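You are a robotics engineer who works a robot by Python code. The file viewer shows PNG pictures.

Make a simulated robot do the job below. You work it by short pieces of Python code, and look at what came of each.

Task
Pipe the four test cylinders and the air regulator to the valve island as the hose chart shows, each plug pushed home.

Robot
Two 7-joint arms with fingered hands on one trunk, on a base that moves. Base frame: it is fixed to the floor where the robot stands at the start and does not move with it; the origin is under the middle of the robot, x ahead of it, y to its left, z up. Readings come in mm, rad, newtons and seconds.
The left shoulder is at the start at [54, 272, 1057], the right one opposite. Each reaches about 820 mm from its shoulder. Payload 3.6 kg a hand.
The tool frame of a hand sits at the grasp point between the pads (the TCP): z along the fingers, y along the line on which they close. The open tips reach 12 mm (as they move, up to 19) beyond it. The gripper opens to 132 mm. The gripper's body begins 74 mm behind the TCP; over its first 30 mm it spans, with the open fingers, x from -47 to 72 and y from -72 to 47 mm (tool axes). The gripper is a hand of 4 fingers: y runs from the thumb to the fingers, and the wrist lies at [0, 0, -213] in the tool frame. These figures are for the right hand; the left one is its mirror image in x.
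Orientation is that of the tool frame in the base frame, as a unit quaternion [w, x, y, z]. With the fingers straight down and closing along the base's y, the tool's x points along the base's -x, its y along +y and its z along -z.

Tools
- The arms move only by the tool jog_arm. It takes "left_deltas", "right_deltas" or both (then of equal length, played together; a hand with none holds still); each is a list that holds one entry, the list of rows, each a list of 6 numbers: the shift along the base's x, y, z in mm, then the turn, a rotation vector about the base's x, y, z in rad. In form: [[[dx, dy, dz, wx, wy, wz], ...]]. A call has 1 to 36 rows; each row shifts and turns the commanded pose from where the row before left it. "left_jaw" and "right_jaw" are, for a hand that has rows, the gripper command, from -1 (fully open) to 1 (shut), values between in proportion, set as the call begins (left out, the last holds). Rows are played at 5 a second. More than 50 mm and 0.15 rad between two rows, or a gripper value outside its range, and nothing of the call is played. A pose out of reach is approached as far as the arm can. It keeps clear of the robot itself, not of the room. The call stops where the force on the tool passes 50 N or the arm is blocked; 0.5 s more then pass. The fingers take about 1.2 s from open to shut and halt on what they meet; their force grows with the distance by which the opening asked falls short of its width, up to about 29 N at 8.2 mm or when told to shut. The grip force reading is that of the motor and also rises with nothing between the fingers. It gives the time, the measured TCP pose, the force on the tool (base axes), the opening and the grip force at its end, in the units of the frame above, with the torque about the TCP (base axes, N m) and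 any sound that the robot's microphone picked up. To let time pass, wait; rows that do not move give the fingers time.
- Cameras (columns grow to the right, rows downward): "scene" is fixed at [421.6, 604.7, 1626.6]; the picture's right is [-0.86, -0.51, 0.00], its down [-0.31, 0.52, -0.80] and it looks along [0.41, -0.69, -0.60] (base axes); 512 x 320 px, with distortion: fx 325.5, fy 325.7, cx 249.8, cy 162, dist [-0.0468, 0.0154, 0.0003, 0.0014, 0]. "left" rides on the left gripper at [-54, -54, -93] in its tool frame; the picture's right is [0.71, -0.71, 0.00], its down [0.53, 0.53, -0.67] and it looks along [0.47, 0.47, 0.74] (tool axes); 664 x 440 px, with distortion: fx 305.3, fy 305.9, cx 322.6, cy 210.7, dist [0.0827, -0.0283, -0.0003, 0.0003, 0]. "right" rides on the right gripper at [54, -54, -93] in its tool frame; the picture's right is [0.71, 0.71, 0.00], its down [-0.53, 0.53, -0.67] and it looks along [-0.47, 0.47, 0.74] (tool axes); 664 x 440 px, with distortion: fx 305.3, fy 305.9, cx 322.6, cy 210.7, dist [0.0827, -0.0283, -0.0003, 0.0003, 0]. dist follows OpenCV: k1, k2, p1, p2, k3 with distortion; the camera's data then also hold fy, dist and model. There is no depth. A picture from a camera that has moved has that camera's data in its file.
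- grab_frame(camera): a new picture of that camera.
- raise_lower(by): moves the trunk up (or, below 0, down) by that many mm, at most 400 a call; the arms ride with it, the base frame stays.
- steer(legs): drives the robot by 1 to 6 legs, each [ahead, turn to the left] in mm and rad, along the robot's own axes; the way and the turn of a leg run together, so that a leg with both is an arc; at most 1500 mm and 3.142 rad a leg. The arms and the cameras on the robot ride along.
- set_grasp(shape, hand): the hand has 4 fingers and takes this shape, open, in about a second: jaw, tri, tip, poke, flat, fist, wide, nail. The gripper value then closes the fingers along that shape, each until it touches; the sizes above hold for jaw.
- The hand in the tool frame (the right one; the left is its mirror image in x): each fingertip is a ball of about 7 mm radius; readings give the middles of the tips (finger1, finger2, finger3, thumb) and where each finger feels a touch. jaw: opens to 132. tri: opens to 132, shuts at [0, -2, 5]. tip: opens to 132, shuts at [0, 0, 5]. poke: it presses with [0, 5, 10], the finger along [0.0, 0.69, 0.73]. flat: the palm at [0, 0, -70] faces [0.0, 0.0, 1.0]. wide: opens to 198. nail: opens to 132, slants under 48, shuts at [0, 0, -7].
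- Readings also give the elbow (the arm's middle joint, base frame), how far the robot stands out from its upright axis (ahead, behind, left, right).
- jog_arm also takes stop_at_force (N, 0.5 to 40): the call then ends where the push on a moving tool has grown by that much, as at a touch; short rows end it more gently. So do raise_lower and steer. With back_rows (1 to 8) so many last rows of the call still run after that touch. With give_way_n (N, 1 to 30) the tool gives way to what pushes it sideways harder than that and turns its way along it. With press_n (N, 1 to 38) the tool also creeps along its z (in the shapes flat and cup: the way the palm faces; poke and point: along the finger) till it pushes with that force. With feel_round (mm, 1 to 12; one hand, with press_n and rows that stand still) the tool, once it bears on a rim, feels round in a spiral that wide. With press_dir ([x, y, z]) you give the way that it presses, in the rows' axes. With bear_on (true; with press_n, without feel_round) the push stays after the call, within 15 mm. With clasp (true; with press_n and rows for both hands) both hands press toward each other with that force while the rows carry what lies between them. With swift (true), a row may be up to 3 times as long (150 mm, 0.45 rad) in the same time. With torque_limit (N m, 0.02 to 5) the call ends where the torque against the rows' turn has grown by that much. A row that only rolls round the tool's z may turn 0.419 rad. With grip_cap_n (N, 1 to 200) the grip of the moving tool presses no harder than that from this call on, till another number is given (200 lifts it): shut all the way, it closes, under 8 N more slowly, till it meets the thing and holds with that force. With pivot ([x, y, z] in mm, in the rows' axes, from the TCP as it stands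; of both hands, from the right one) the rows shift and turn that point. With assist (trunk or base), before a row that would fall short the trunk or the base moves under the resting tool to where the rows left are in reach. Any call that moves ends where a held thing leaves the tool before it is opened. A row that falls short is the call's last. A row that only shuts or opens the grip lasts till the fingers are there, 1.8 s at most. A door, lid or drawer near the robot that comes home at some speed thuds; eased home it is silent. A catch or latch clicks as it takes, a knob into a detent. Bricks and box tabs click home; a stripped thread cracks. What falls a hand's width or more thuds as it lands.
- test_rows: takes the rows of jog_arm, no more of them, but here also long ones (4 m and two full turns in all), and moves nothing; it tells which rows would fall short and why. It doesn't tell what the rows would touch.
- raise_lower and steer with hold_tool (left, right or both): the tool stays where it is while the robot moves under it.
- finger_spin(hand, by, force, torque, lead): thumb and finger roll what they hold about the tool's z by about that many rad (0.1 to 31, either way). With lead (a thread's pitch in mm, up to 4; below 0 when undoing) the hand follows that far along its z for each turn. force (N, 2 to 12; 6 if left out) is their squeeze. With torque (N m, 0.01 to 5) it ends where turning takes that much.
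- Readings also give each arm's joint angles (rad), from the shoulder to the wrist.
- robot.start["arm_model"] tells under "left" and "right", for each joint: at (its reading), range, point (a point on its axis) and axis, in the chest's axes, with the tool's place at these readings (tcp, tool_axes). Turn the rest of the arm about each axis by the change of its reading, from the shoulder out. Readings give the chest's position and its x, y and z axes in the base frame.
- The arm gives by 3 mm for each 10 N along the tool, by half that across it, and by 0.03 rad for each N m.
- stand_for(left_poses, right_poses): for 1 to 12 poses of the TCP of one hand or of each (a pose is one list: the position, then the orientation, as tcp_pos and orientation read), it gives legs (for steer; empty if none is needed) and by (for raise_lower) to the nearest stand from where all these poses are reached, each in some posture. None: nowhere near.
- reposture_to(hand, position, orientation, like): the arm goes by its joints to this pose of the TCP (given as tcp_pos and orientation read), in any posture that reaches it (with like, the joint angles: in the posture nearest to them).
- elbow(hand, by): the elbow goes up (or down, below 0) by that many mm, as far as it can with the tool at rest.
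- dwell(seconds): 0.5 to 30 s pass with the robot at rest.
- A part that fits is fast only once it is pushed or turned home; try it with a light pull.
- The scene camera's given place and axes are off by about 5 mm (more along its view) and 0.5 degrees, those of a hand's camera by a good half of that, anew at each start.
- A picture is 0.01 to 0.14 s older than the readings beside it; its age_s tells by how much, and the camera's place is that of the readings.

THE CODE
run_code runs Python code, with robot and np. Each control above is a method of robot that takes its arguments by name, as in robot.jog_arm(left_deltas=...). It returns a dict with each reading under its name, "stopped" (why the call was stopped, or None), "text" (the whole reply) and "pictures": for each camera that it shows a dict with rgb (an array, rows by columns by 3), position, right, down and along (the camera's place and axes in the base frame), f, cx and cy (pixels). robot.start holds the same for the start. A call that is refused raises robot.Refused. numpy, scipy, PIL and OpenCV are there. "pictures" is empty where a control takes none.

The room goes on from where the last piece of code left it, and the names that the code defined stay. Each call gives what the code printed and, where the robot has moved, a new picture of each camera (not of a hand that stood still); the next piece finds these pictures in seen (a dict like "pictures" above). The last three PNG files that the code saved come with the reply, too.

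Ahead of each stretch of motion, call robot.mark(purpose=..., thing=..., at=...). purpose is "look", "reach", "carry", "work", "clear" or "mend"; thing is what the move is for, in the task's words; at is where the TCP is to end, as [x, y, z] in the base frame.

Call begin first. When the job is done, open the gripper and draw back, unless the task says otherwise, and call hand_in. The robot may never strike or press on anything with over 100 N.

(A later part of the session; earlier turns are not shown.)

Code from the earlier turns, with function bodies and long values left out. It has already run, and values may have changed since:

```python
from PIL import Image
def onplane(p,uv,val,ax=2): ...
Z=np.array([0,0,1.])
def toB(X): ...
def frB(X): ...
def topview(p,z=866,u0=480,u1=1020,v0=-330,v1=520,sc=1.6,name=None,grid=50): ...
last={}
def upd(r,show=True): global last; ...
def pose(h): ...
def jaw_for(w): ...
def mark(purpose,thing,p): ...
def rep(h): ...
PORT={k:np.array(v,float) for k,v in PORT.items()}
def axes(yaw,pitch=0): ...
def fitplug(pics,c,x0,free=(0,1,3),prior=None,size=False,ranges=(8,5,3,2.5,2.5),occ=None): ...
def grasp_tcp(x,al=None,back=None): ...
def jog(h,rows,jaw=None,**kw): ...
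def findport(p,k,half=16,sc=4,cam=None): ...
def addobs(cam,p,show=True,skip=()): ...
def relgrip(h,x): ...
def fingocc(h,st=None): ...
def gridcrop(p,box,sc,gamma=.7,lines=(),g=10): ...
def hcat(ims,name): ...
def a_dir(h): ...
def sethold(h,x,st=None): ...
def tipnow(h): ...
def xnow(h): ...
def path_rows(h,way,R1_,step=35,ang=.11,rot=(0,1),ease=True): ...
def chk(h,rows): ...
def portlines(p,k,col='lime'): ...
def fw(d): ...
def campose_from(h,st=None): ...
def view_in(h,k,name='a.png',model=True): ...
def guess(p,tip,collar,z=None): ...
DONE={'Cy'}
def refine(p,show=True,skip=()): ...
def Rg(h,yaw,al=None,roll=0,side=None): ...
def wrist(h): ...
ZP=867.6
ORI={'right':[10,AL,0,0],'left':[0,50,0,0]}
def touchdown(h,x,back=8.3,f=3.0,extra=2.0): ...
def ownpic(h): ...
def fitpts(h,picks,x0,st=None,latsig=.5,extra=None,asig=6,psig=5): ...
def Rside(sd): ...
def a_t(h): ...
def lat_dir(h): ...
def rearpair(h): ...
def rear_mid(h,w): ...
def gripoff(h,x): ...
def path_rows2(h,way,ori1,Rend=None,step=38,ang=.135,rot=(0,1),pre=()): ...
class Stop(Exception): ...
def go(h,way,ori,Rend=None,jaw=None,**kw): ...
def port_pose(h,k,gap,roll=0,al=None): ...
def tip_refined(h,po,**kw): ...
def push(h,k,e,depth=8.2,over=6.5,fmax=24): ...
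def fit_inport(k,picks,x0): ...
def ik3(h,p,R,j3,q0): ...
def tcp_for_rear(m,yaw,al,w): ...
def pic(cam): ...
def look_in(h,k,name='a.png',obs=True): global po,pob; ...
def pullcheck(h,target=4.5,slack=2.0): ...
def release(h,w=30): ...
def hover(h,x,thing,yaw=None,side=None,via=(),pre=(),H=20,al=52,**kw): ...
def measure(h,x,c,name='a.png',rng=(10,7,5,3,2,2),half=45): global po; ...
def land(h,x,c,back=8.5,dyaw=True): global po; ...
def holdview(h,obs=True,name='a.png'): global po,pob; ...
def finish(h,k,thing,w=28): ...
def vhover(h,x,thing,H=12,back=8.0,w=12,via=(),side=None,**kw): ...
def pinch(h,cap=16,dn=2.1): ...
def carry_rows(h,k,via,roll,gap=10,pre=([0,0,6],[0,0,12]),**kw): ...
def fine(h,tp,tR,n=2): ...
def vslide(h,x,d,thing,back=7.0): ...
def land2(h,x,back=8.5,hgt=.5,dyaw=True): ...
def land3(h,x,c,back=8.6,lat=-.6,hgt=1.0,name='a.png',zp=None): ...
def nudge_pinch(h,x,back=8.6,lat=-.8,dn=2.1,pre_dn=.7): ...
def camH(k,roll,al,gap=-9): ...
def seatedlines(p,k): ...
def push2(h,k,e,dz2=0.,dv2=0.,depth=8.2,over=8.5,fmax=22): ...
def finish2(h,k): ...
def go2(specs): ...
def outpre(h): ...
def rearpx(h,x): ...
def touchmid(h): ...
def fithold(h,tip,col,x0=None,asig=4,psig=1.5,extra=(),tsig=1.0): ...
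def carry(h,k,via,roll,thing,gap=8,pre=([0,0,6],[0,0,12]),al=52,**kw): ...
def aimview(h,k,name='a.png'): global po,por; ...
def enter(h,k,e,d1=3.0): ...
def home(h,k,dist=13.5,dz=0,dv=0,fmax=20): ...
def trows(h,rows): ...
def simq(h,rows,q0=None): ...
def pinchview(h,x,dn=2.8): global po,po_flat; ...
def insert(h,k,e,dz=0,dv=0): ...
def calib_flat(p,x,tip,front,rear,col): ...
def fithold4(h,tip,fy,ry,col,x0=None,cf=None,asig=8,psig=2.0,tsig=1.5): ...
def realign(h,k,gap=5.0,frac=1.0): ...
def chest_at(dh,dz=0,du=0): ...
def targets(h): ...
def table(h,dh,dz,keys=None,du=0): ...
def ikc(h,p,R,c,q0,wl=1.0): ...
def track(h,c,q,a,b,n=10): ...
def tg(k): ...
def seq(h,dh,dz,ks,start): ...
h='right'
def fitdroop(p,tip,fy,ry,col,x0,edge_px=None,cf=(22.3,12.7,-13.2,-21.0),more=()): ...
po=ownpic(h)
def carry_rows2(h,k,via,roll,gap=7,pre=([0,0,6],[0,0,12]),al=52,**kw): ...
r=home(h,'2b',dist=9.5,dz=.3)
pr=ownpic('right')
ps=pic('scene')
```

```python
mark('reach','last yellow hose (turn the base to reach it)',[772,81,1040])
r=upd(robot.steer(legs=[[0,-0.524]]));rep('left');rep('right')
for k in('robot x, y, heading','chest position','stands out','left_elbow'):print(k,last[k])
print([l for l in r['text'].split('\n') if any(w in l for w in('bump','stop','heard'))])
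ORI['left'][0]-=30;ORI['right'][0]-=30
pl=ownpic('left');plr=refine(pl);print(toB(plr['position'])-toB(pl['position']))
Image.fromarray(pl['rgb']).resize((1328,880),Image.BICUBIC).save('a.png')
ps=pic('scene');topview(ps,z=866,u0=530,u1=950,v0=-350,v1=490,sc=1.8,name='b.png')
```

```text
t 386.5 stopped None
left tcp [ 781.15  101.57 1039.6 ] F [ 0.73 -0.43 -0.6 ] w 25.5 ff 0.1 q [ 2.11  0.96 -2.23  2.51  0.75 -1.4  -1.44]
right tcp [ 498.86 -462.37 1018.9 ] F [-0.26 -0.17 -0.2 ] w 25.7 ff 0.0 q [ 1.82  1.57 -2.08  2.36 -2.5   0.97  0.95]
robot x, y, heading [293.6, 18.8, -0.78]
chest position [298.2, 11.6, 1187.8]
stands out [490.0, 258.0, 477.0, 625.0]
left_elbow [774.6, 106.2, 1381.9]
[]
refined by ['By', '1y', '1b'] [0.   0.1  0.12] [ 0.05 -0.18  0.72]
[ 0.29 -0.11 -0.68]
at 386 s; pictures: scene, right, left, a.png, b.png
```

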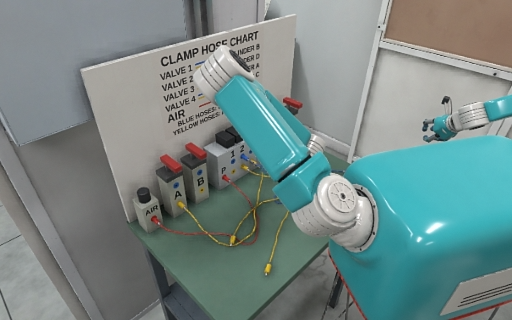

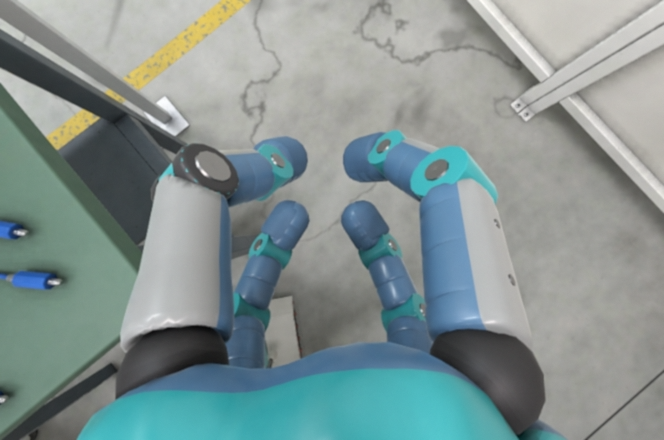

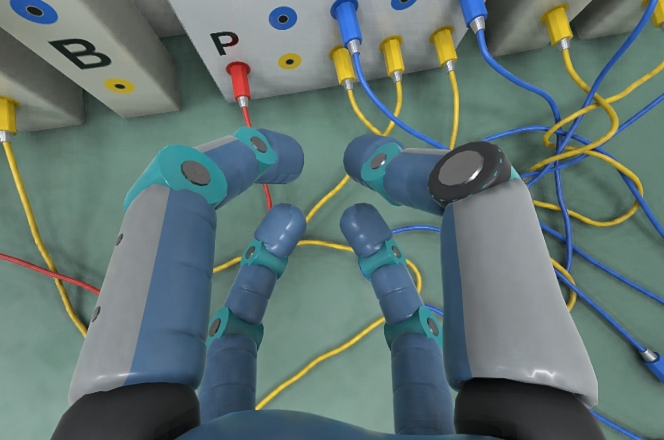

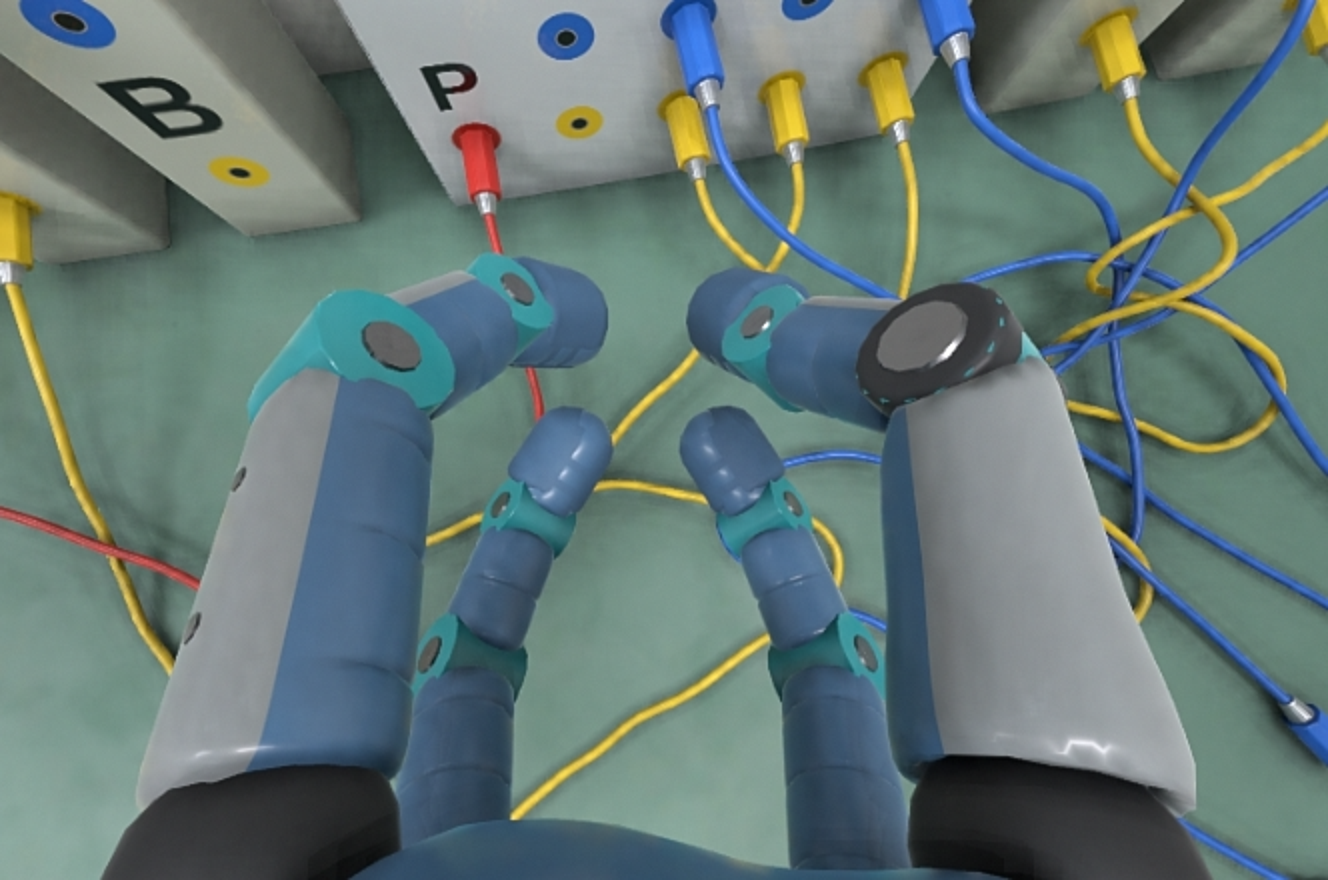

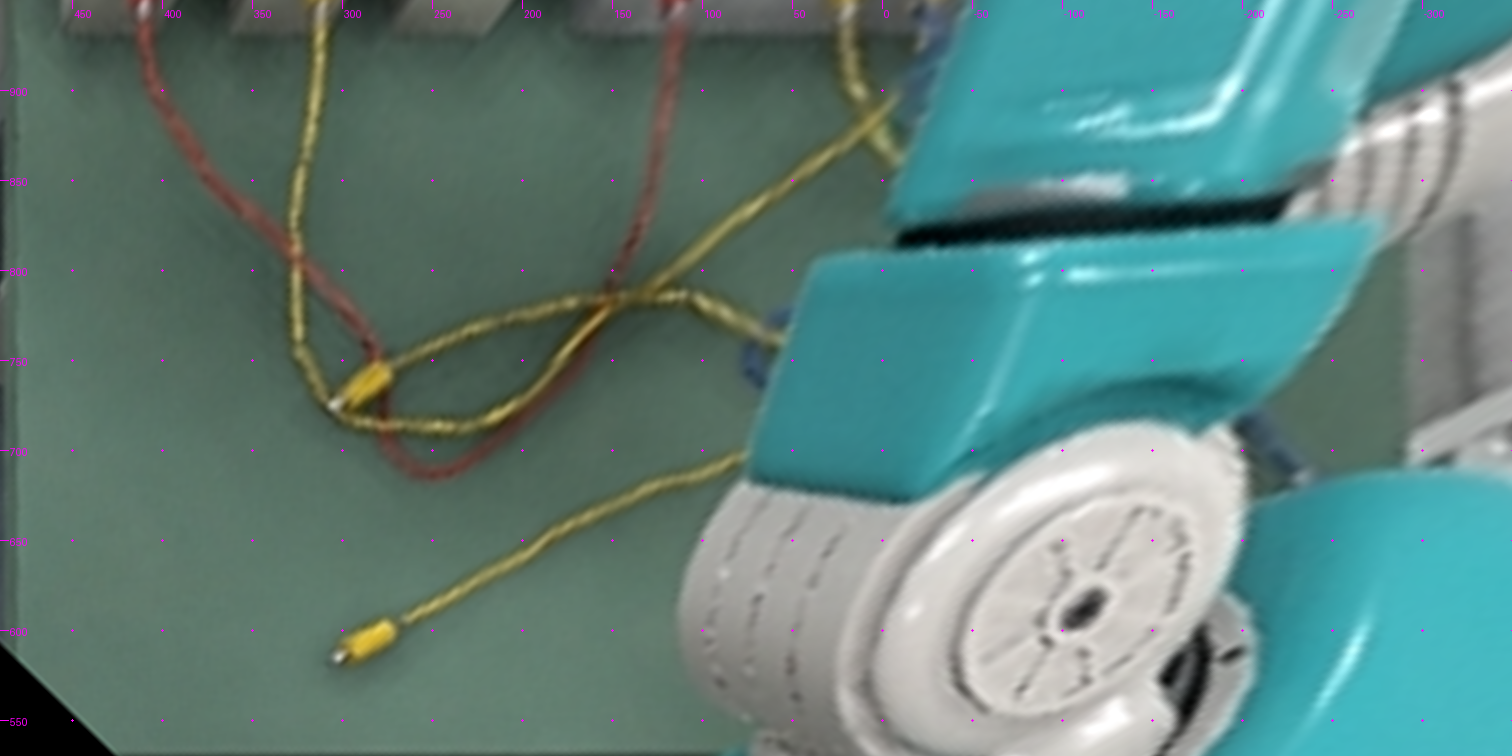

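```python
h='left';x=np.array([734,288,ZP,132,0.]);g=grasp_tcp(x,al=52,back=8.3)
rows=path_rows2(h,[[760,230,1000],g+[0,0,38]],[132,52,0,90],rot=(0,.95))+[np.zeros(6)];print(len(rows),trows(h,rows))
rows2=path_rows2(h,[[760,230,1000],g+[0,0,38],g],[132,52,0,90],rot=(0,.8));print(trows(h,rows2))
```

```text
22 every row is in reach
every row is in reach
at 386 s; pictures: scene
```

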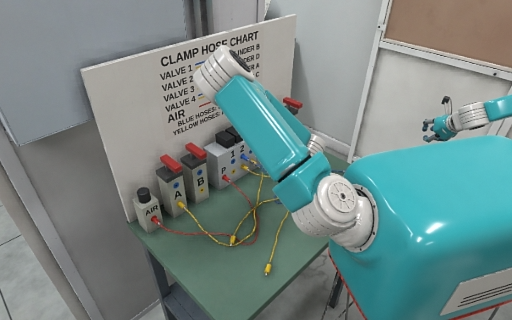

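```python
mark('reach','yellow hose plug (for cylinder B)',g)
r=jog(h,rows,jaw=jaw_for(30));assert not r['stopped'];ORI[h]=[132,52,0,90];print(toB(last['left_elbow']))
x=measure(h,x,'y',half=50,rng=(8,5,3,2,2));gridcrop(po,(270,140,380,280),7,gamma=.8).save('b.png')
```

```text
t 391.2 stopped None
left tcp [736.34 285.13 919.8 ] F [-0.31 -0.39  0.4 ] w 29.1 ff 0.1 q [ 1.62  1.04 -2.19  1.67  2.14 -1.61 -0.49]
[ 764.23  343.66 1260.  ]
plug (array([733.52, 289.26, 867.6 , 125.01,   0.  ]), 30, 0.54) offset [-9.27 -0.45 38.46] hand yaw 132
at 391 s; pictures: scene, left, a.png, b.png
```

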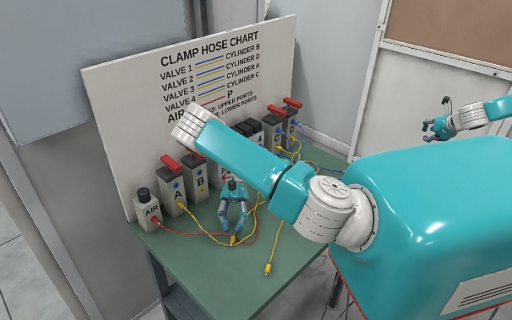

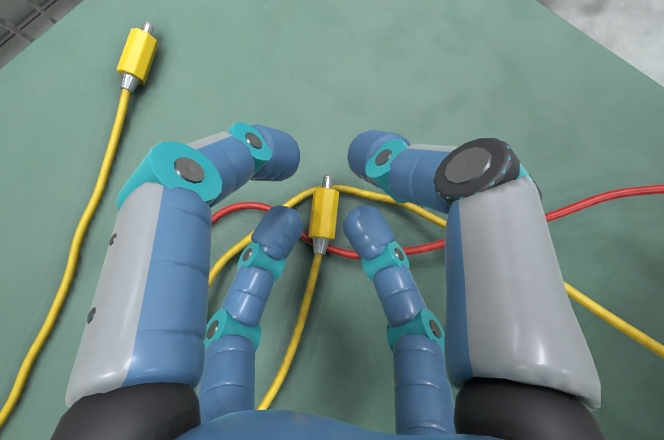

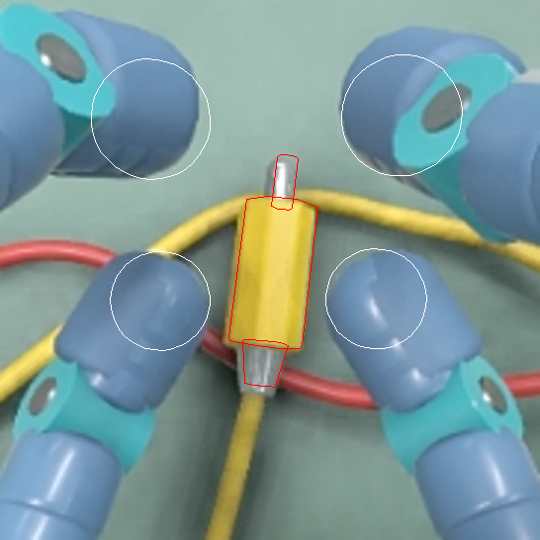

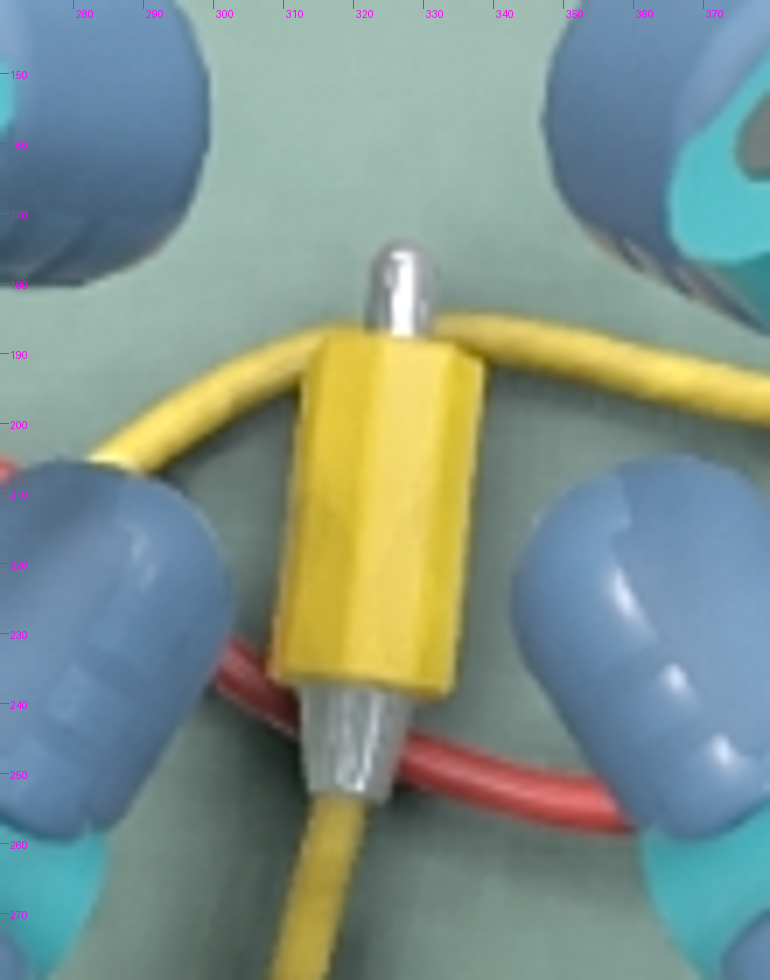

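```python
xg,d=guess(po,(327.3,173.6),(318.5,253.8),z=869.2);print(xg,d)
for nm,px in(('red',(300,234)),('red',(255,207)),('yel',(285,204)),('yel',(312,190)),('red r',(355,255))):
    F,L,N=axes(xg[3]);print(nm,(toB(onplane(po,px,863.5))-xg[:3])@np.stack([F,L,N],1))
x=xg.copy();x[2]=ZP
o,m,M=gripoff(h,x);print(o,m)
```

```text
[733.52 287.65 869.2  125.69   0.  ] 43.98261909296377
red [-11.16  11.38  -5.7 ]
red [ 1.11 38.1  -5.7 ]
yel [ 4.62 21.76 -5.7 ]
yel [14.28  7.66 -5.7 ]
red r [-19.23 -19.69  -5.7 ]
[-7.97 -1.28 38.46] [-9.02 -1.4  37.08]
at 391 s; pictures: none, as the robot has not moved
```

```python
o,m,M=gripoff(h,x);F,L,N=axes(x[3])
d=M@np.array([1.2-o[0],1.1-o[1],0]);dy=np.radians(x[3]-132);p,R=pose(h);d=d+dy*np.cross(Z,p-rear_mid(h,29.5))
dz=m[2]-1.0
rows=[np.r_[frB(d/2+[0,0,-dz*k]),0,0,dy/2] for k in(.33,.33)]+[fw([0,0,-dz*.2]),fw([0,0,-dz*.14]),np.zeros(6)]
mark('reach','yellow hose plug (for cylinder B)',p+d-[0,0,dz])
r=jog(h,rows);ORI[h][0]=x[3];relgrip(h,x)
po=ownpic(h);gridcrop(po,(260,140,390,300),6,gamma=.8).save('a.png')
```

```text
t 392.4 stopped None
left tcp [729.45 291.57 884.4 ] F [1.34 1.18 2.5 ] w 29.1 ff 0.0 q [ 1.53  1.   -2.15  1.68  2.03 -1.58 -0.48]
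tips rel plug (along,left,up)
 [[ 18.32  15.62  25.12]
 [  0.83  15.49   2.26]
 [  0.37 -13.58   2.25]
 [ 18.67 -13.94  25.82]]
at 392 s; pictures: scene, left, a.png
```

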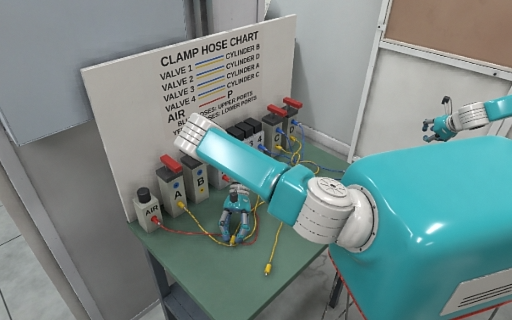

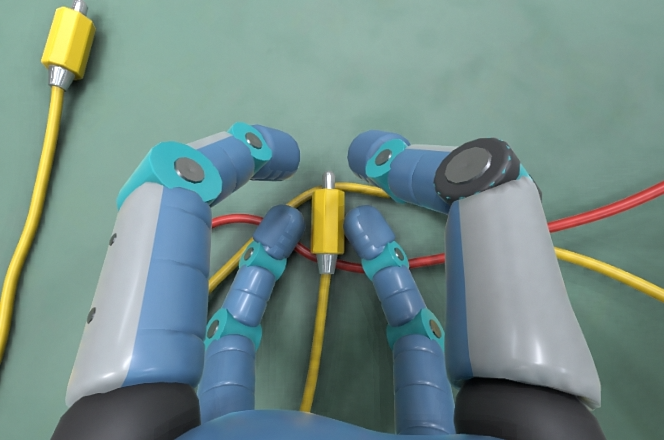

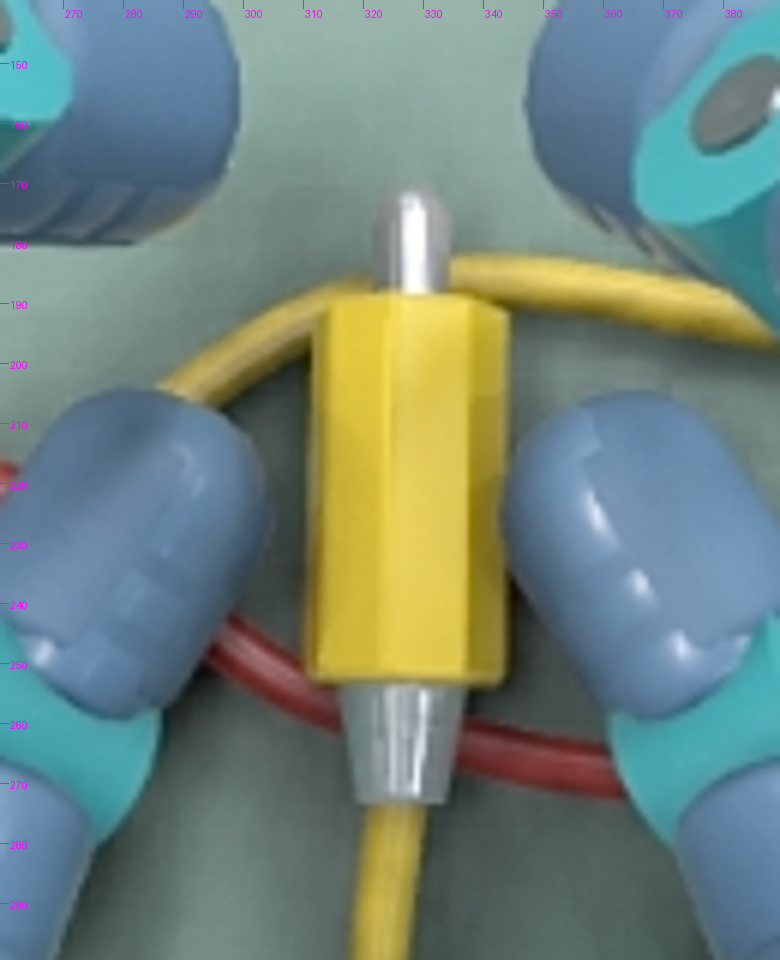

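```python
r=jog(h,[fw(-4.8*F+[0,0,.3]),fw(-4.8*F),np.zeros(6)]);relgrip(h,x)
po=ownpic(h);gridcrop(po,(260,125,390,285),6,gamma=.8).save('a.png')
```

```text
t 393.8 stopped None
left tcp [735.94 284.29 884.2 ] F [-0.1   0.39  3.6 ] w 29.5 ff 0.2 q [ 1.52  0.98 -2.13  1.65  2.04 -1.59 -0.5 ]
tips rel plug (along,left,up)
 [[  8.65  14.56  24.93]
 [ -8.84  14.48   2.08]
 [ -9.35 -14.58   2.04]
 [  8.95 -15.    25.61]]
at 394 s; pictures: scene, left, a.png
```

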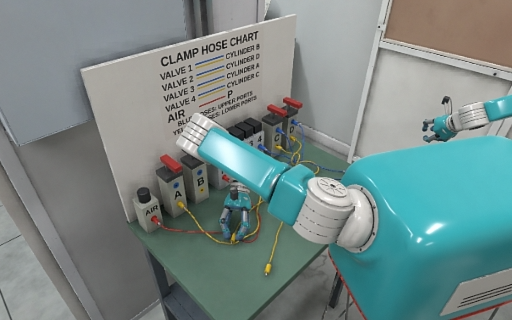

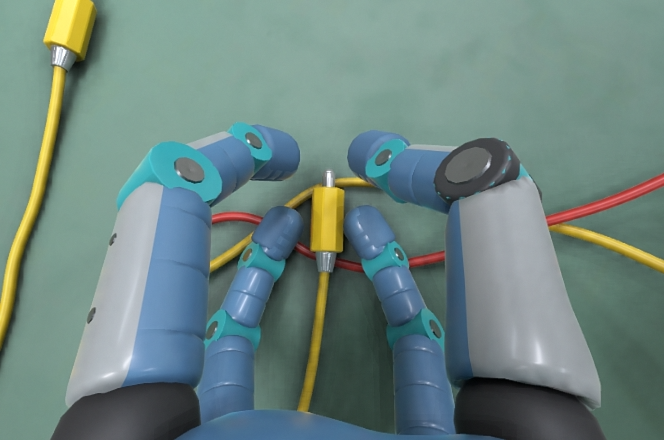

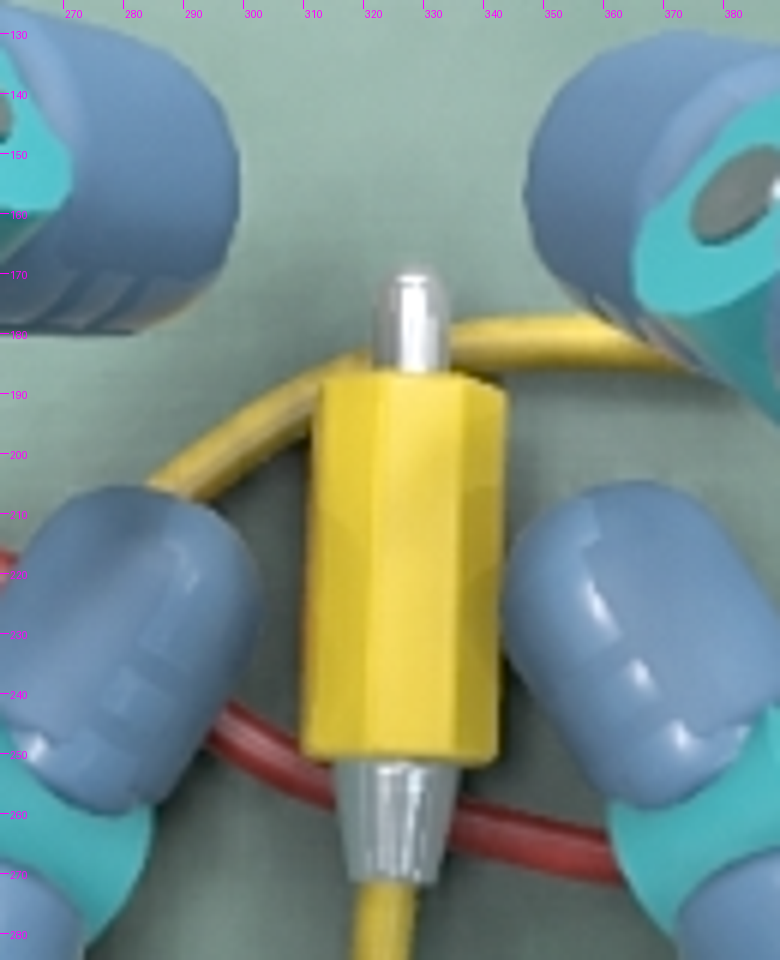

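```python
pinchview(h,x,dn=1.2)
```

```text
t 396.8 stopped None
left tcp [734.9  284.33 883.6 ] F [0.63 0.37 1.2 ] w 0.1 ff 11.4 q [ 1.52  0.98 -2.13  1.64  2.04 -1.59 -0.5 ]
   left_touch: [-, [4.0, 13.4, 6.6], [12.3, 3.4, 7.4], -]
[[-5.8, 0.1, 9.1], [0.7, 13.8, 5.0], [14.9, 0.4, 4.4], [0.1, -2.4, 5.0]]
at 397 s; pictures: scene, left, a.png
```

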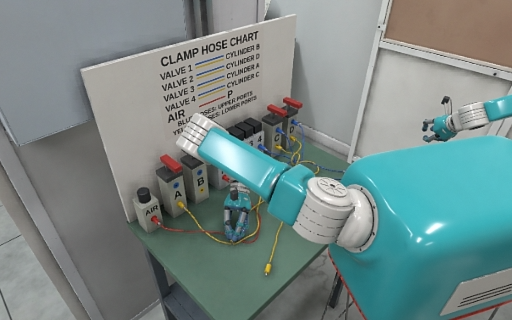

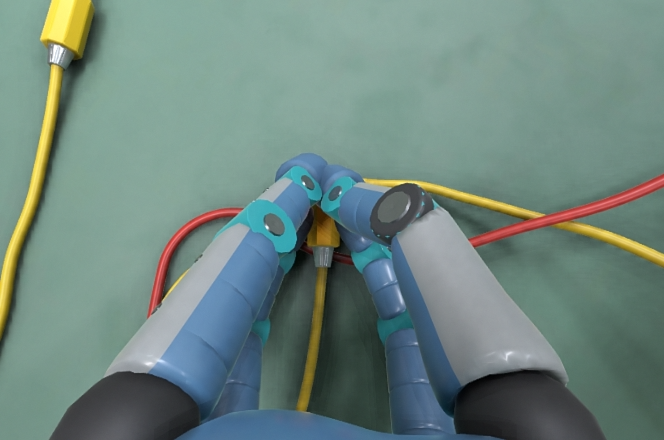

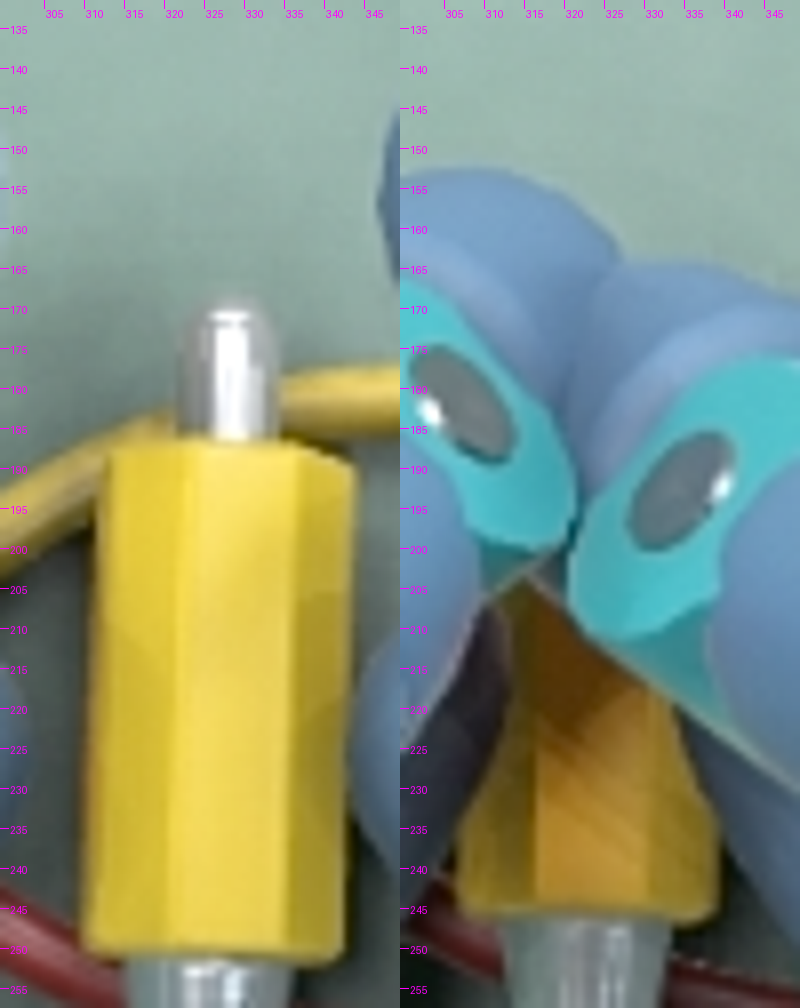

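```python
tgt=np.array([866,244,884.5]);mark('carry','yellow hose plug, lay down to grip it at its rear',tgt)
go(h,[[775,280,925],[835,255,925],tgt+[0,0,10]],[10,52,0,90],pre=[[0,0,6],[0,0,12]],rot=(0,.9))
print(last[h+'_touch'])
if touchmid(h) is not None:
    r=jog(h,[fw([0,0,-4.5]),fw([0,0,-3]),fw([0,0,-2])],stop_at_force=4)
    F=axes(10)[0];jog(h,[np.zeros(6),fw(-3*F+[0,0,1]),fw(-4*F+[0,0,.5]),np.zeros(6)],jaw=jaw_for(30))
po=ownpic(h);gridcrop(po,(270,130,380,290),6,gamma=.8).save('b.png')
```

```text
20 rows
t 401.2 stopped None
left tcp [866.98 244.14 893.7 ] F [ 0.29  0.08 -0.4 ] w 0.1 ff 11.5 q [ 1.47  1.2  -2.17  2.22  0.36 -1.45 -1.43]
   left_touch: [-, [4.5, 12.6, 9.4], [12.1, 4.2, 9.1], -]
err [ 0.98  0.14 -0.8 ] [-0.16 -0.03  0.04]
[None, [4.5, 12.6, 9.4], [12.1, 4.2, 9.1], None]
t 402.1 stopped None
left tcp [866.88 244.11 884.4 ] F [ 0.61  0.06 -0.7 ] w 0.1 ff 11.1 q [ 1.44  1.19 -2.17  2.21  0.34 -1.45 -1.41]
   left_touch: [-, [2.9, 12.6, 8.9], [13.3, 3.5, 8.7], -]
t 403.9 stopped None
left tcp [859.69 241.58 884.8 ] F [-0.38 -0.52 -0.2 ] w 30.4 ff 0.0 q [ 1.44  1.18 -2.17  2.23  0.34 -1.47 -1.4 ]
at 404 s; pictures: scene, left, b.png
```

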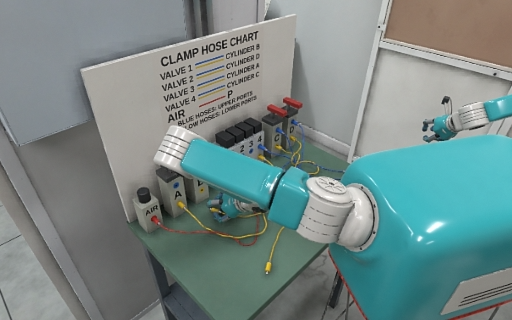

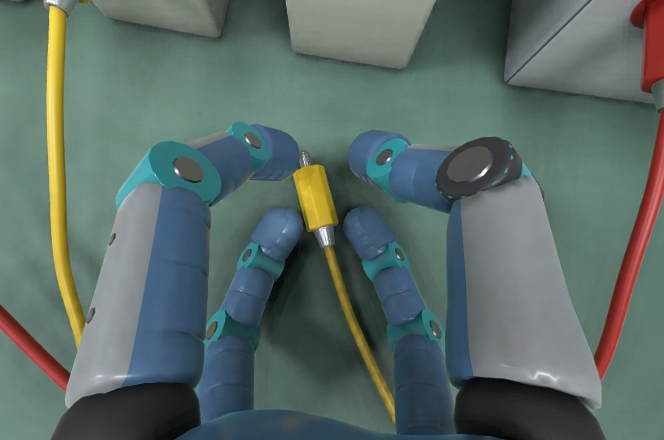

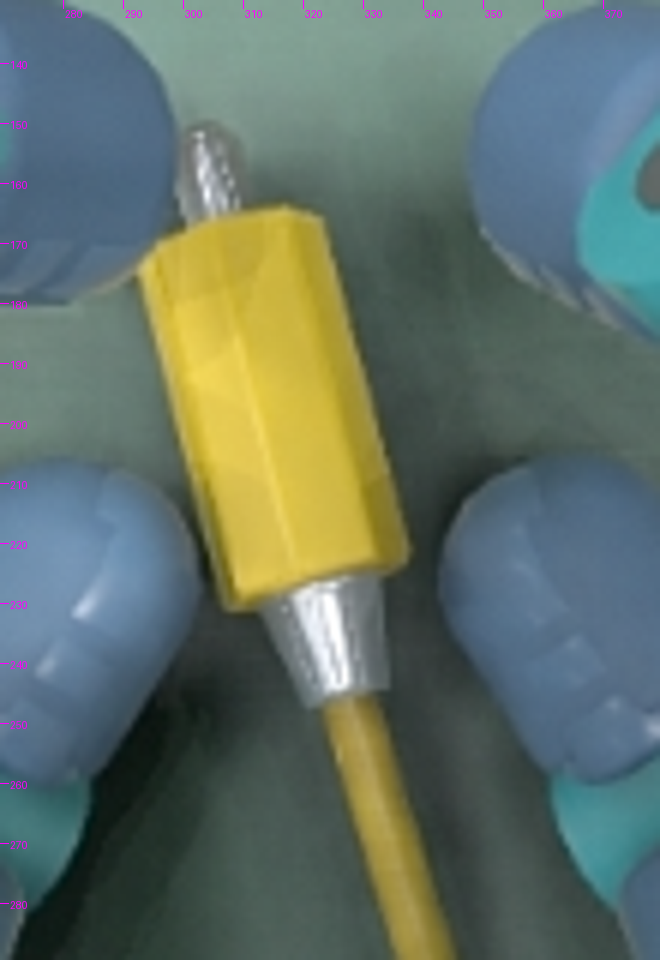

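```python
xg,d=guess(po,(303.3,149.5),(327.5,246));print(xg,d)
x=measure(h,xg,'y',half=40,rng=(4,3,2,2))
x=land3(h,x,'y',back=9.0,lat=-1.3,hgt=.4);relgrip(h,x);rearpx(h,x)
```

```text
[863.85 246.   867.6   24.     0.  ] 43.74846103654497
plug (array([864.34, 245.96, 867.6 ,  24.64,   0.  ]), 51, 0.21) offset [-10.29  -0.96   3.48] hand yaw 10
t 404.9 stopped None
left tcp [859.61 246.52 884.9 ] F [-0.07 -0.12 -0.7 ] w 30.4 ff 0.1 q [ 1.42  1.1  -2.06  2.14  0.58 -1.59 -1.31]
plug (array([864.25, 247.38, 867.6 ,  23.09,   0.  ]), 52, 0.52) offset [-8.99  0.93  3.59] hand yaw 24.696863034796536
height 1.8595203871471995
tips rel plug (along,left,up)
 [[  8.56  18.25  26.35]
 [-10.92  16.1    1.76]
 [-10.24 -14.37   1.52]
 [  9.9  -14.11  26.25]]
pinch point px [326.38 218.88]
at 405 s; pictures: scene, left, a.png, b.png
```

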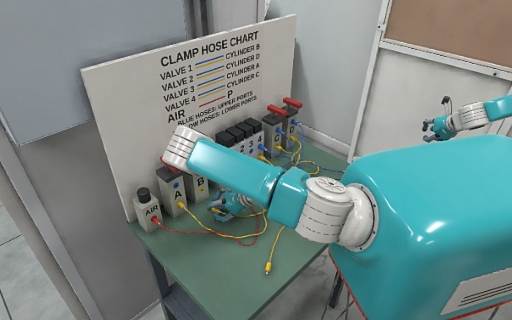

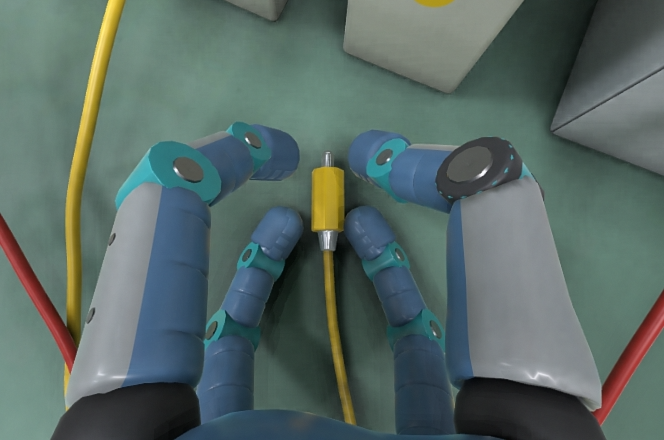

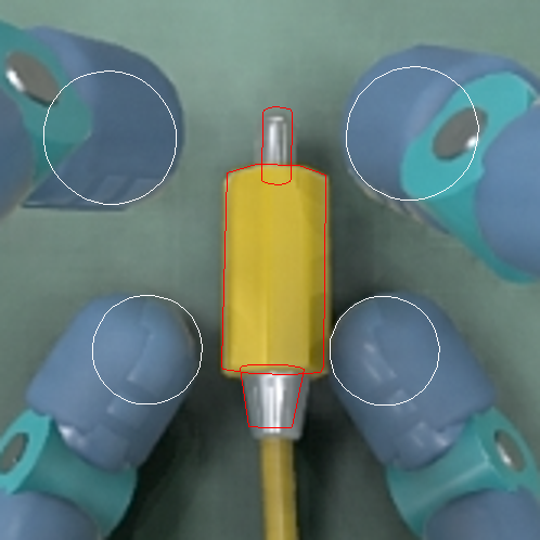

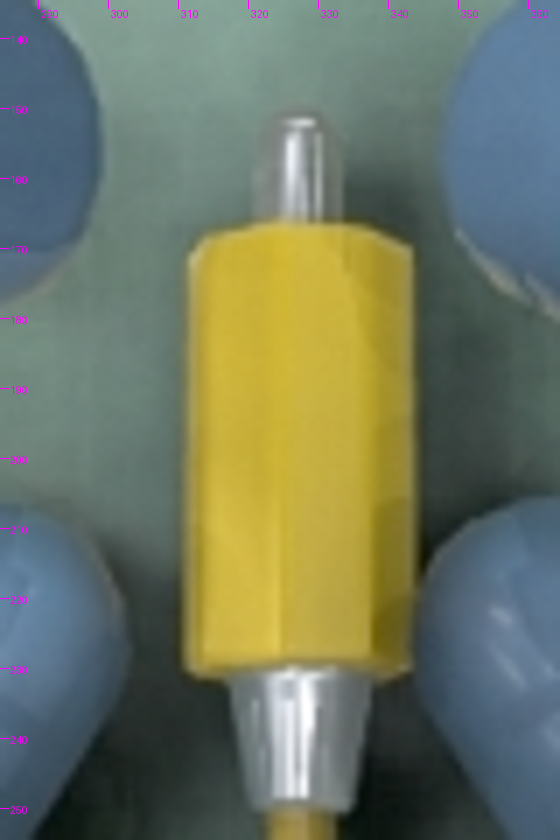

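```python
jog(h,[fw([0,0,-1.9])]);pinchview(h,x)
```

```text
t 406.3 stopped None
left tcp [859.33 247.59 883.1 ] F [0.7  0.08 3.4 ] w 30.4 ff 0.0 q [ 1.41  1.1  -2.06  2.13  0.58 -1.59 -1.31]
   left_touch: [-, [3.6, 26.3, 9.1], [25.3, 4.1, 8.9], -]
t 409.7 stopped None
left tcp [859.81 246.16 879.3 ] F [ 0.52 -0.79  0.9 ] w 8.9 ff 15.7 q [ 1.41  1.09 -2.06  2.13  0.58 -1.59 -1.3 ]
   left_touch: [-, [3.3, 12.1, 4.8], [12.9, 3.2, 4.7], -]
[[-5.4, -0.2, 4.7], [-0.6, 14.4, 3.6], [14.6, -0.3, 4.4], [-0.2, -4.3, 3.6]]
at 410 s; pictures: scene, left, a.png
```

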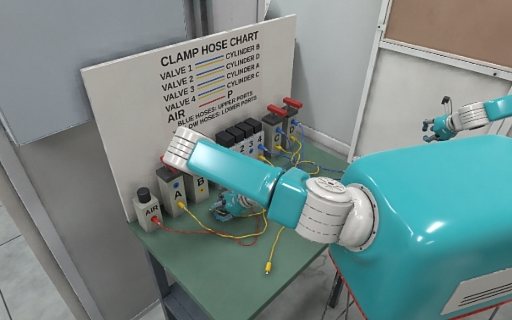

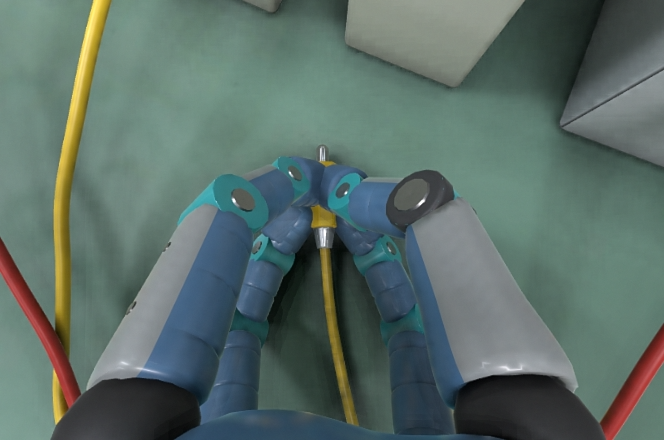

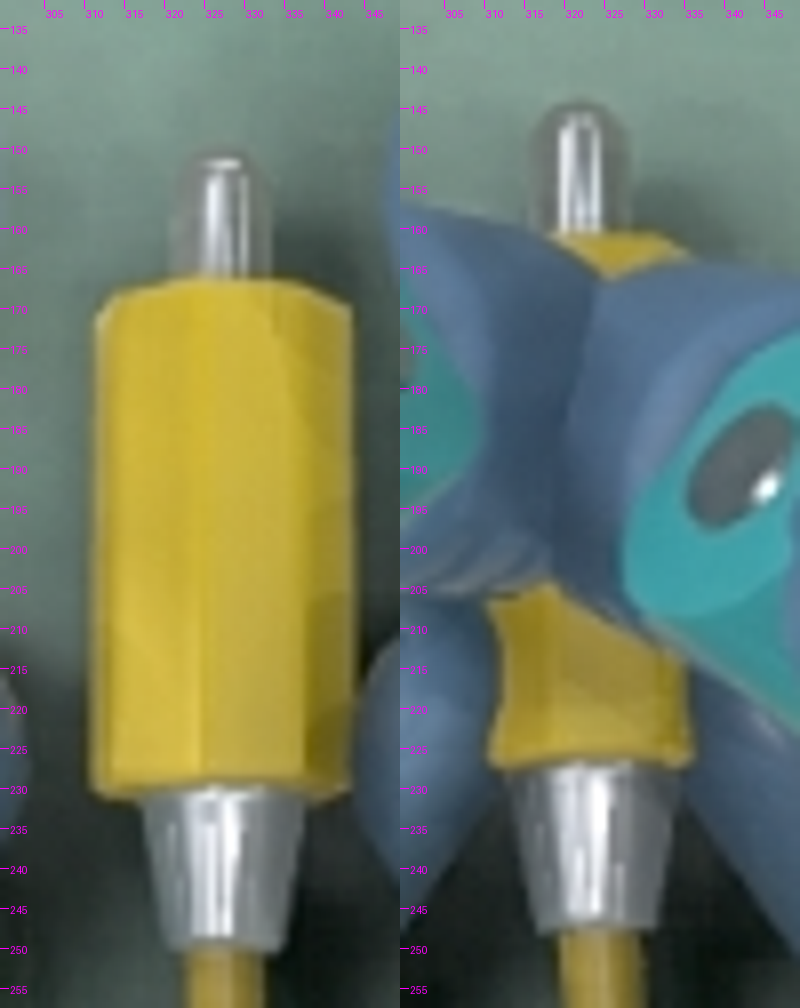

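```python
xh=fithold4(h,(322,143.7),160.4,226.7,(324.2,248),x0=[864.5,247.5,867.6,25,0],asig=3,psig=1.2,tsig=2.5);sethold(h,xh)
carry(h,'By',[],-22,'yellow hose plug to cylinder B lower port',gap=7,pre=([0,0,6],[0,0,12]),rot=(0,.85))
aimview(h,'By')
```

```text
from [864.5 247.5 867.6  25.    0. ] fit [864.25 248.74 867.54  25.81  -0.13] res [ 0.11 -0.21  0.06  0.27  0.21 -0.28  0.03] touch rel [-8.26 -0.62  0.05]
tip change [-0.44 -1.7  -2.28]
held tip [-6.04 -4.7  28.81] axis [-0.45 -0.42  0.79]
t 411.8 stopped None
left tcp [898.99 249.03 921.  ] F [ 0.1  -0.39 -0.2 ] w 8.9 ff 16.1 q [ 1.39  1.54 -2.13  2.22 -0.11 -0.96 -1.28]
   left_touch: [-, [2.9, 11.8, 4.5], [13.4, 2.2, 4.6], -]
err [-0.1   1.11 -0.56]
refined by ['By', '1y'] [-0.02 -0.11  0.14] [ 0.21 -0.21  0.42]
cam shift [ 0.27 -0.34 -0.26]
expected tip px [322.06 143.6 ] collar px [324.23 248.13] [[-5.4, -0.2, 4.7], [-0.6, 14.4, 3.6], [14.6, -0.3, 4.4], [-0.2, -4.3, 3.6]]
at 412 s; pictures: scene, left, a.png
```

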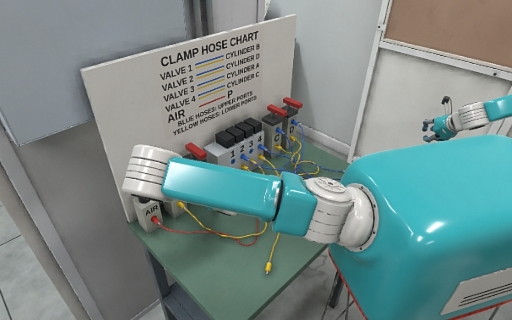

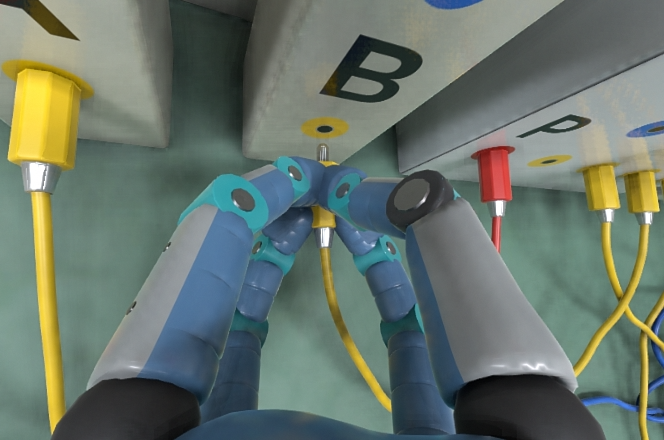

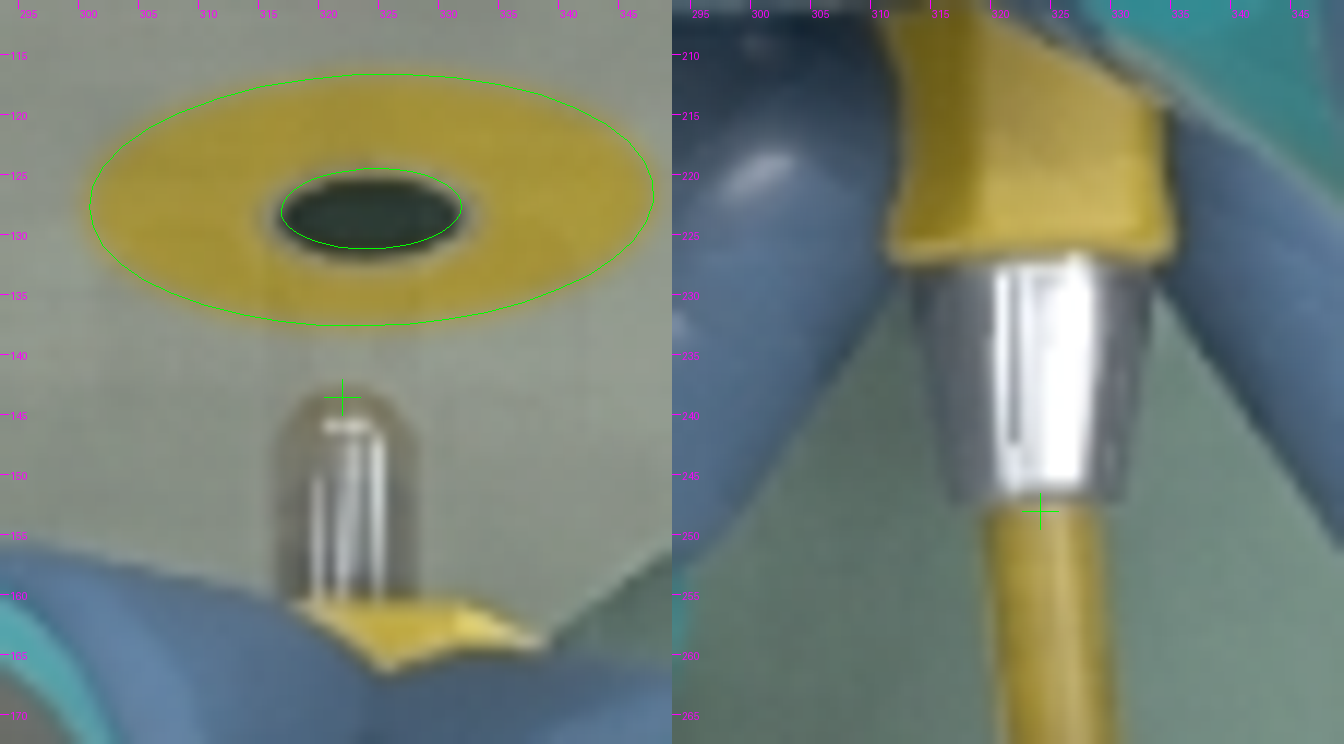

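```python
xh=fithold4(h,(322.4,142.6),160.4,226.8,(324,247.5),asig=5,psig=1.0);sethold(h,xh)
e=PORT['By']-tip_refined(h,po);print(e)
def hinge(h):
    F=tipnow(h)[1];return dict(dz=float(22*F[2]),dv=float(15*F[1]))
print(insert(h,'By',e,**hinge(h)))
```

```text
from [904.11 244.94 909.97  -0.07  -0.1 ] fit [904.31 244.87 909.87   0.35   1.71] res [-0.01  0.02  0.    0.47 -0.3  -0.09  0.6 ] touch rel [-8.33 -0.71  1.25]
tip change [0.18 0.09 0.61]
held tip [-6.35 -5.22 28.59] axis [-0.46 -0.44  0.77]
refined by ['By', '1y'] [-0.02 -0.11  0.14] [ 0.21 -0.21  0.42]
[ 6.71 -0.97  0.34]
t 413.1 stopped None
left tcp [906.73 247.57 920.7 ] F [-1.49  0.54 -1.2 ] w 8.9 ff 16.0 q [ 1.4   1.53 -2.12  2.19 -0.09 -0.94 -1.28]
   left_touch: [-, [2.8, 12.5, 5.4], [13.1, 2.7, 5.2], -]
tip-port [ 0.8  -0.25 -0.29]
t 414.7 stopped None
left tcp [917.43 247.01 922.8 ] F [-10.65  -0.04  -1.  ] w 8.9 ff 15.9 q [ 1.41  1.53 -2.12  2.16 -0.07 -0.89 -1.29]
   left_touch: [-, [2.7, 12.4, 5.8], [13.2, 2.8, 5.2], -]
   heard: snap
tip-port [11.36 -0.92  1.47] [[-5.4, -0.2, 4.7], [-0.6, 14.4, 3.6], [14.6, -0.3, 4.4], [-0.2, -4.3, 3.6]]
t 415.7 stopped stopped in row 4 (left hand): the held thing left the tool; the commanded pose is now the measured one
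left tcp [916.36 247.55 922.4 ] F [ 0.17 -1.4  -0.4 ] w 8.8 ff 15.8 q [ 1.4   1.53 -2.11  2.17 -0.08 -0.91 -1.29]
   left_touch: [-, [3.6, 11.6, 6.3], [12.9, 4.0, 6.1], -]
PULL 0.1667106945523088 moved [-1.08  0.54 -0.4 ]
t 416.8 stopped None
left tcp [914.17 248.   923.6 ] F [ 4.59  1.02 -0.3 ] w 8.7 ff 15.7 q [ 1.4   1.53 -2.11  2.17 -0.08 -0.93 -1.29]
   left_touch: [-, [2.6, 13.3, 5.1], [12.8, 2.9, 6.5], -]
PULL 4.593394131441187 moved [-2.19  0.45  1.2 ]
True
at 417 s; pictures: scene, left
```

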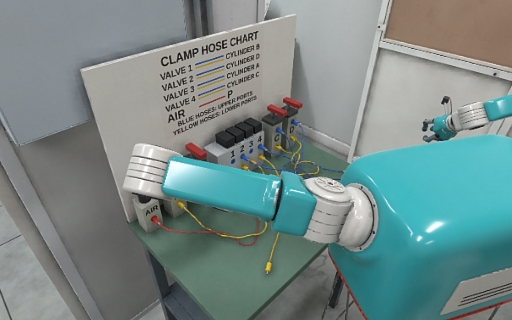

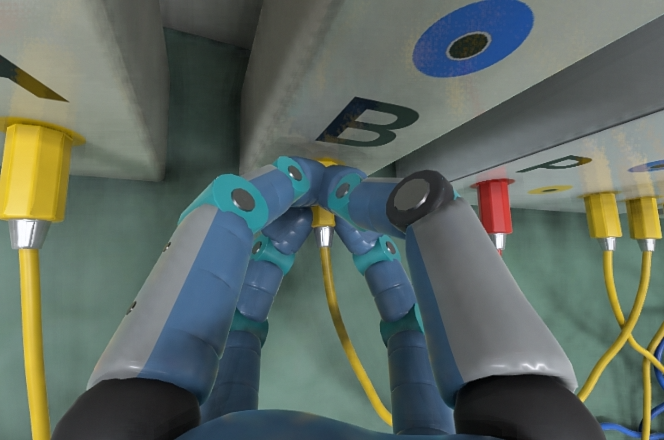

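```python
ps=pic('scene');f=fitplug([ps],'y',[595,285,ZP,117,0],ranges=(3,2,2));print(f)
x=f[0].copy();g=grasp_tcp(x,al=52,back=8.3)
rows=path_rows2(h,[[810,250,965],[690,265,955],g+[0,0,30]],[x[3],52,0,90],pre=outpre(h),rot=(0,.85))+[np.zeros(6)];print(len(rows),trows(h,rows))
if 'every' in trows(h,rows):
    mark('reach','other yellow hose plug (for valve 1)',g)
    r=jog(h,rows,jaw=jaw_for(30));assert not r['stopped'];ORI[h]=[x[3],52,0,90]
    x=measure(h,x,'y',half=45,rng=(8,5,3,2,2))
```

```text
(array([594.57, 282.69, 867.6 , 118.76,   0.  ]), 16, 0.39)
25 every row is in reach
t 425.7 stopped None
left tcp [595.05 280.23 911.8 ] F [-0.21 -0.37  0.2 ] w 30.1 ff 0.0 q [ 1.46  0.99 -1.97  2.2   1.94 -1.53 -0.  ]
plug (array([595.94, 283.24, 867.6 , 119.4 ,   0.  ]), 64, 0.32) offset [-6.55  2.32 30.48] hand yaw 118.7617496372156
at 426 s; pictures: scene, left, a.png
```

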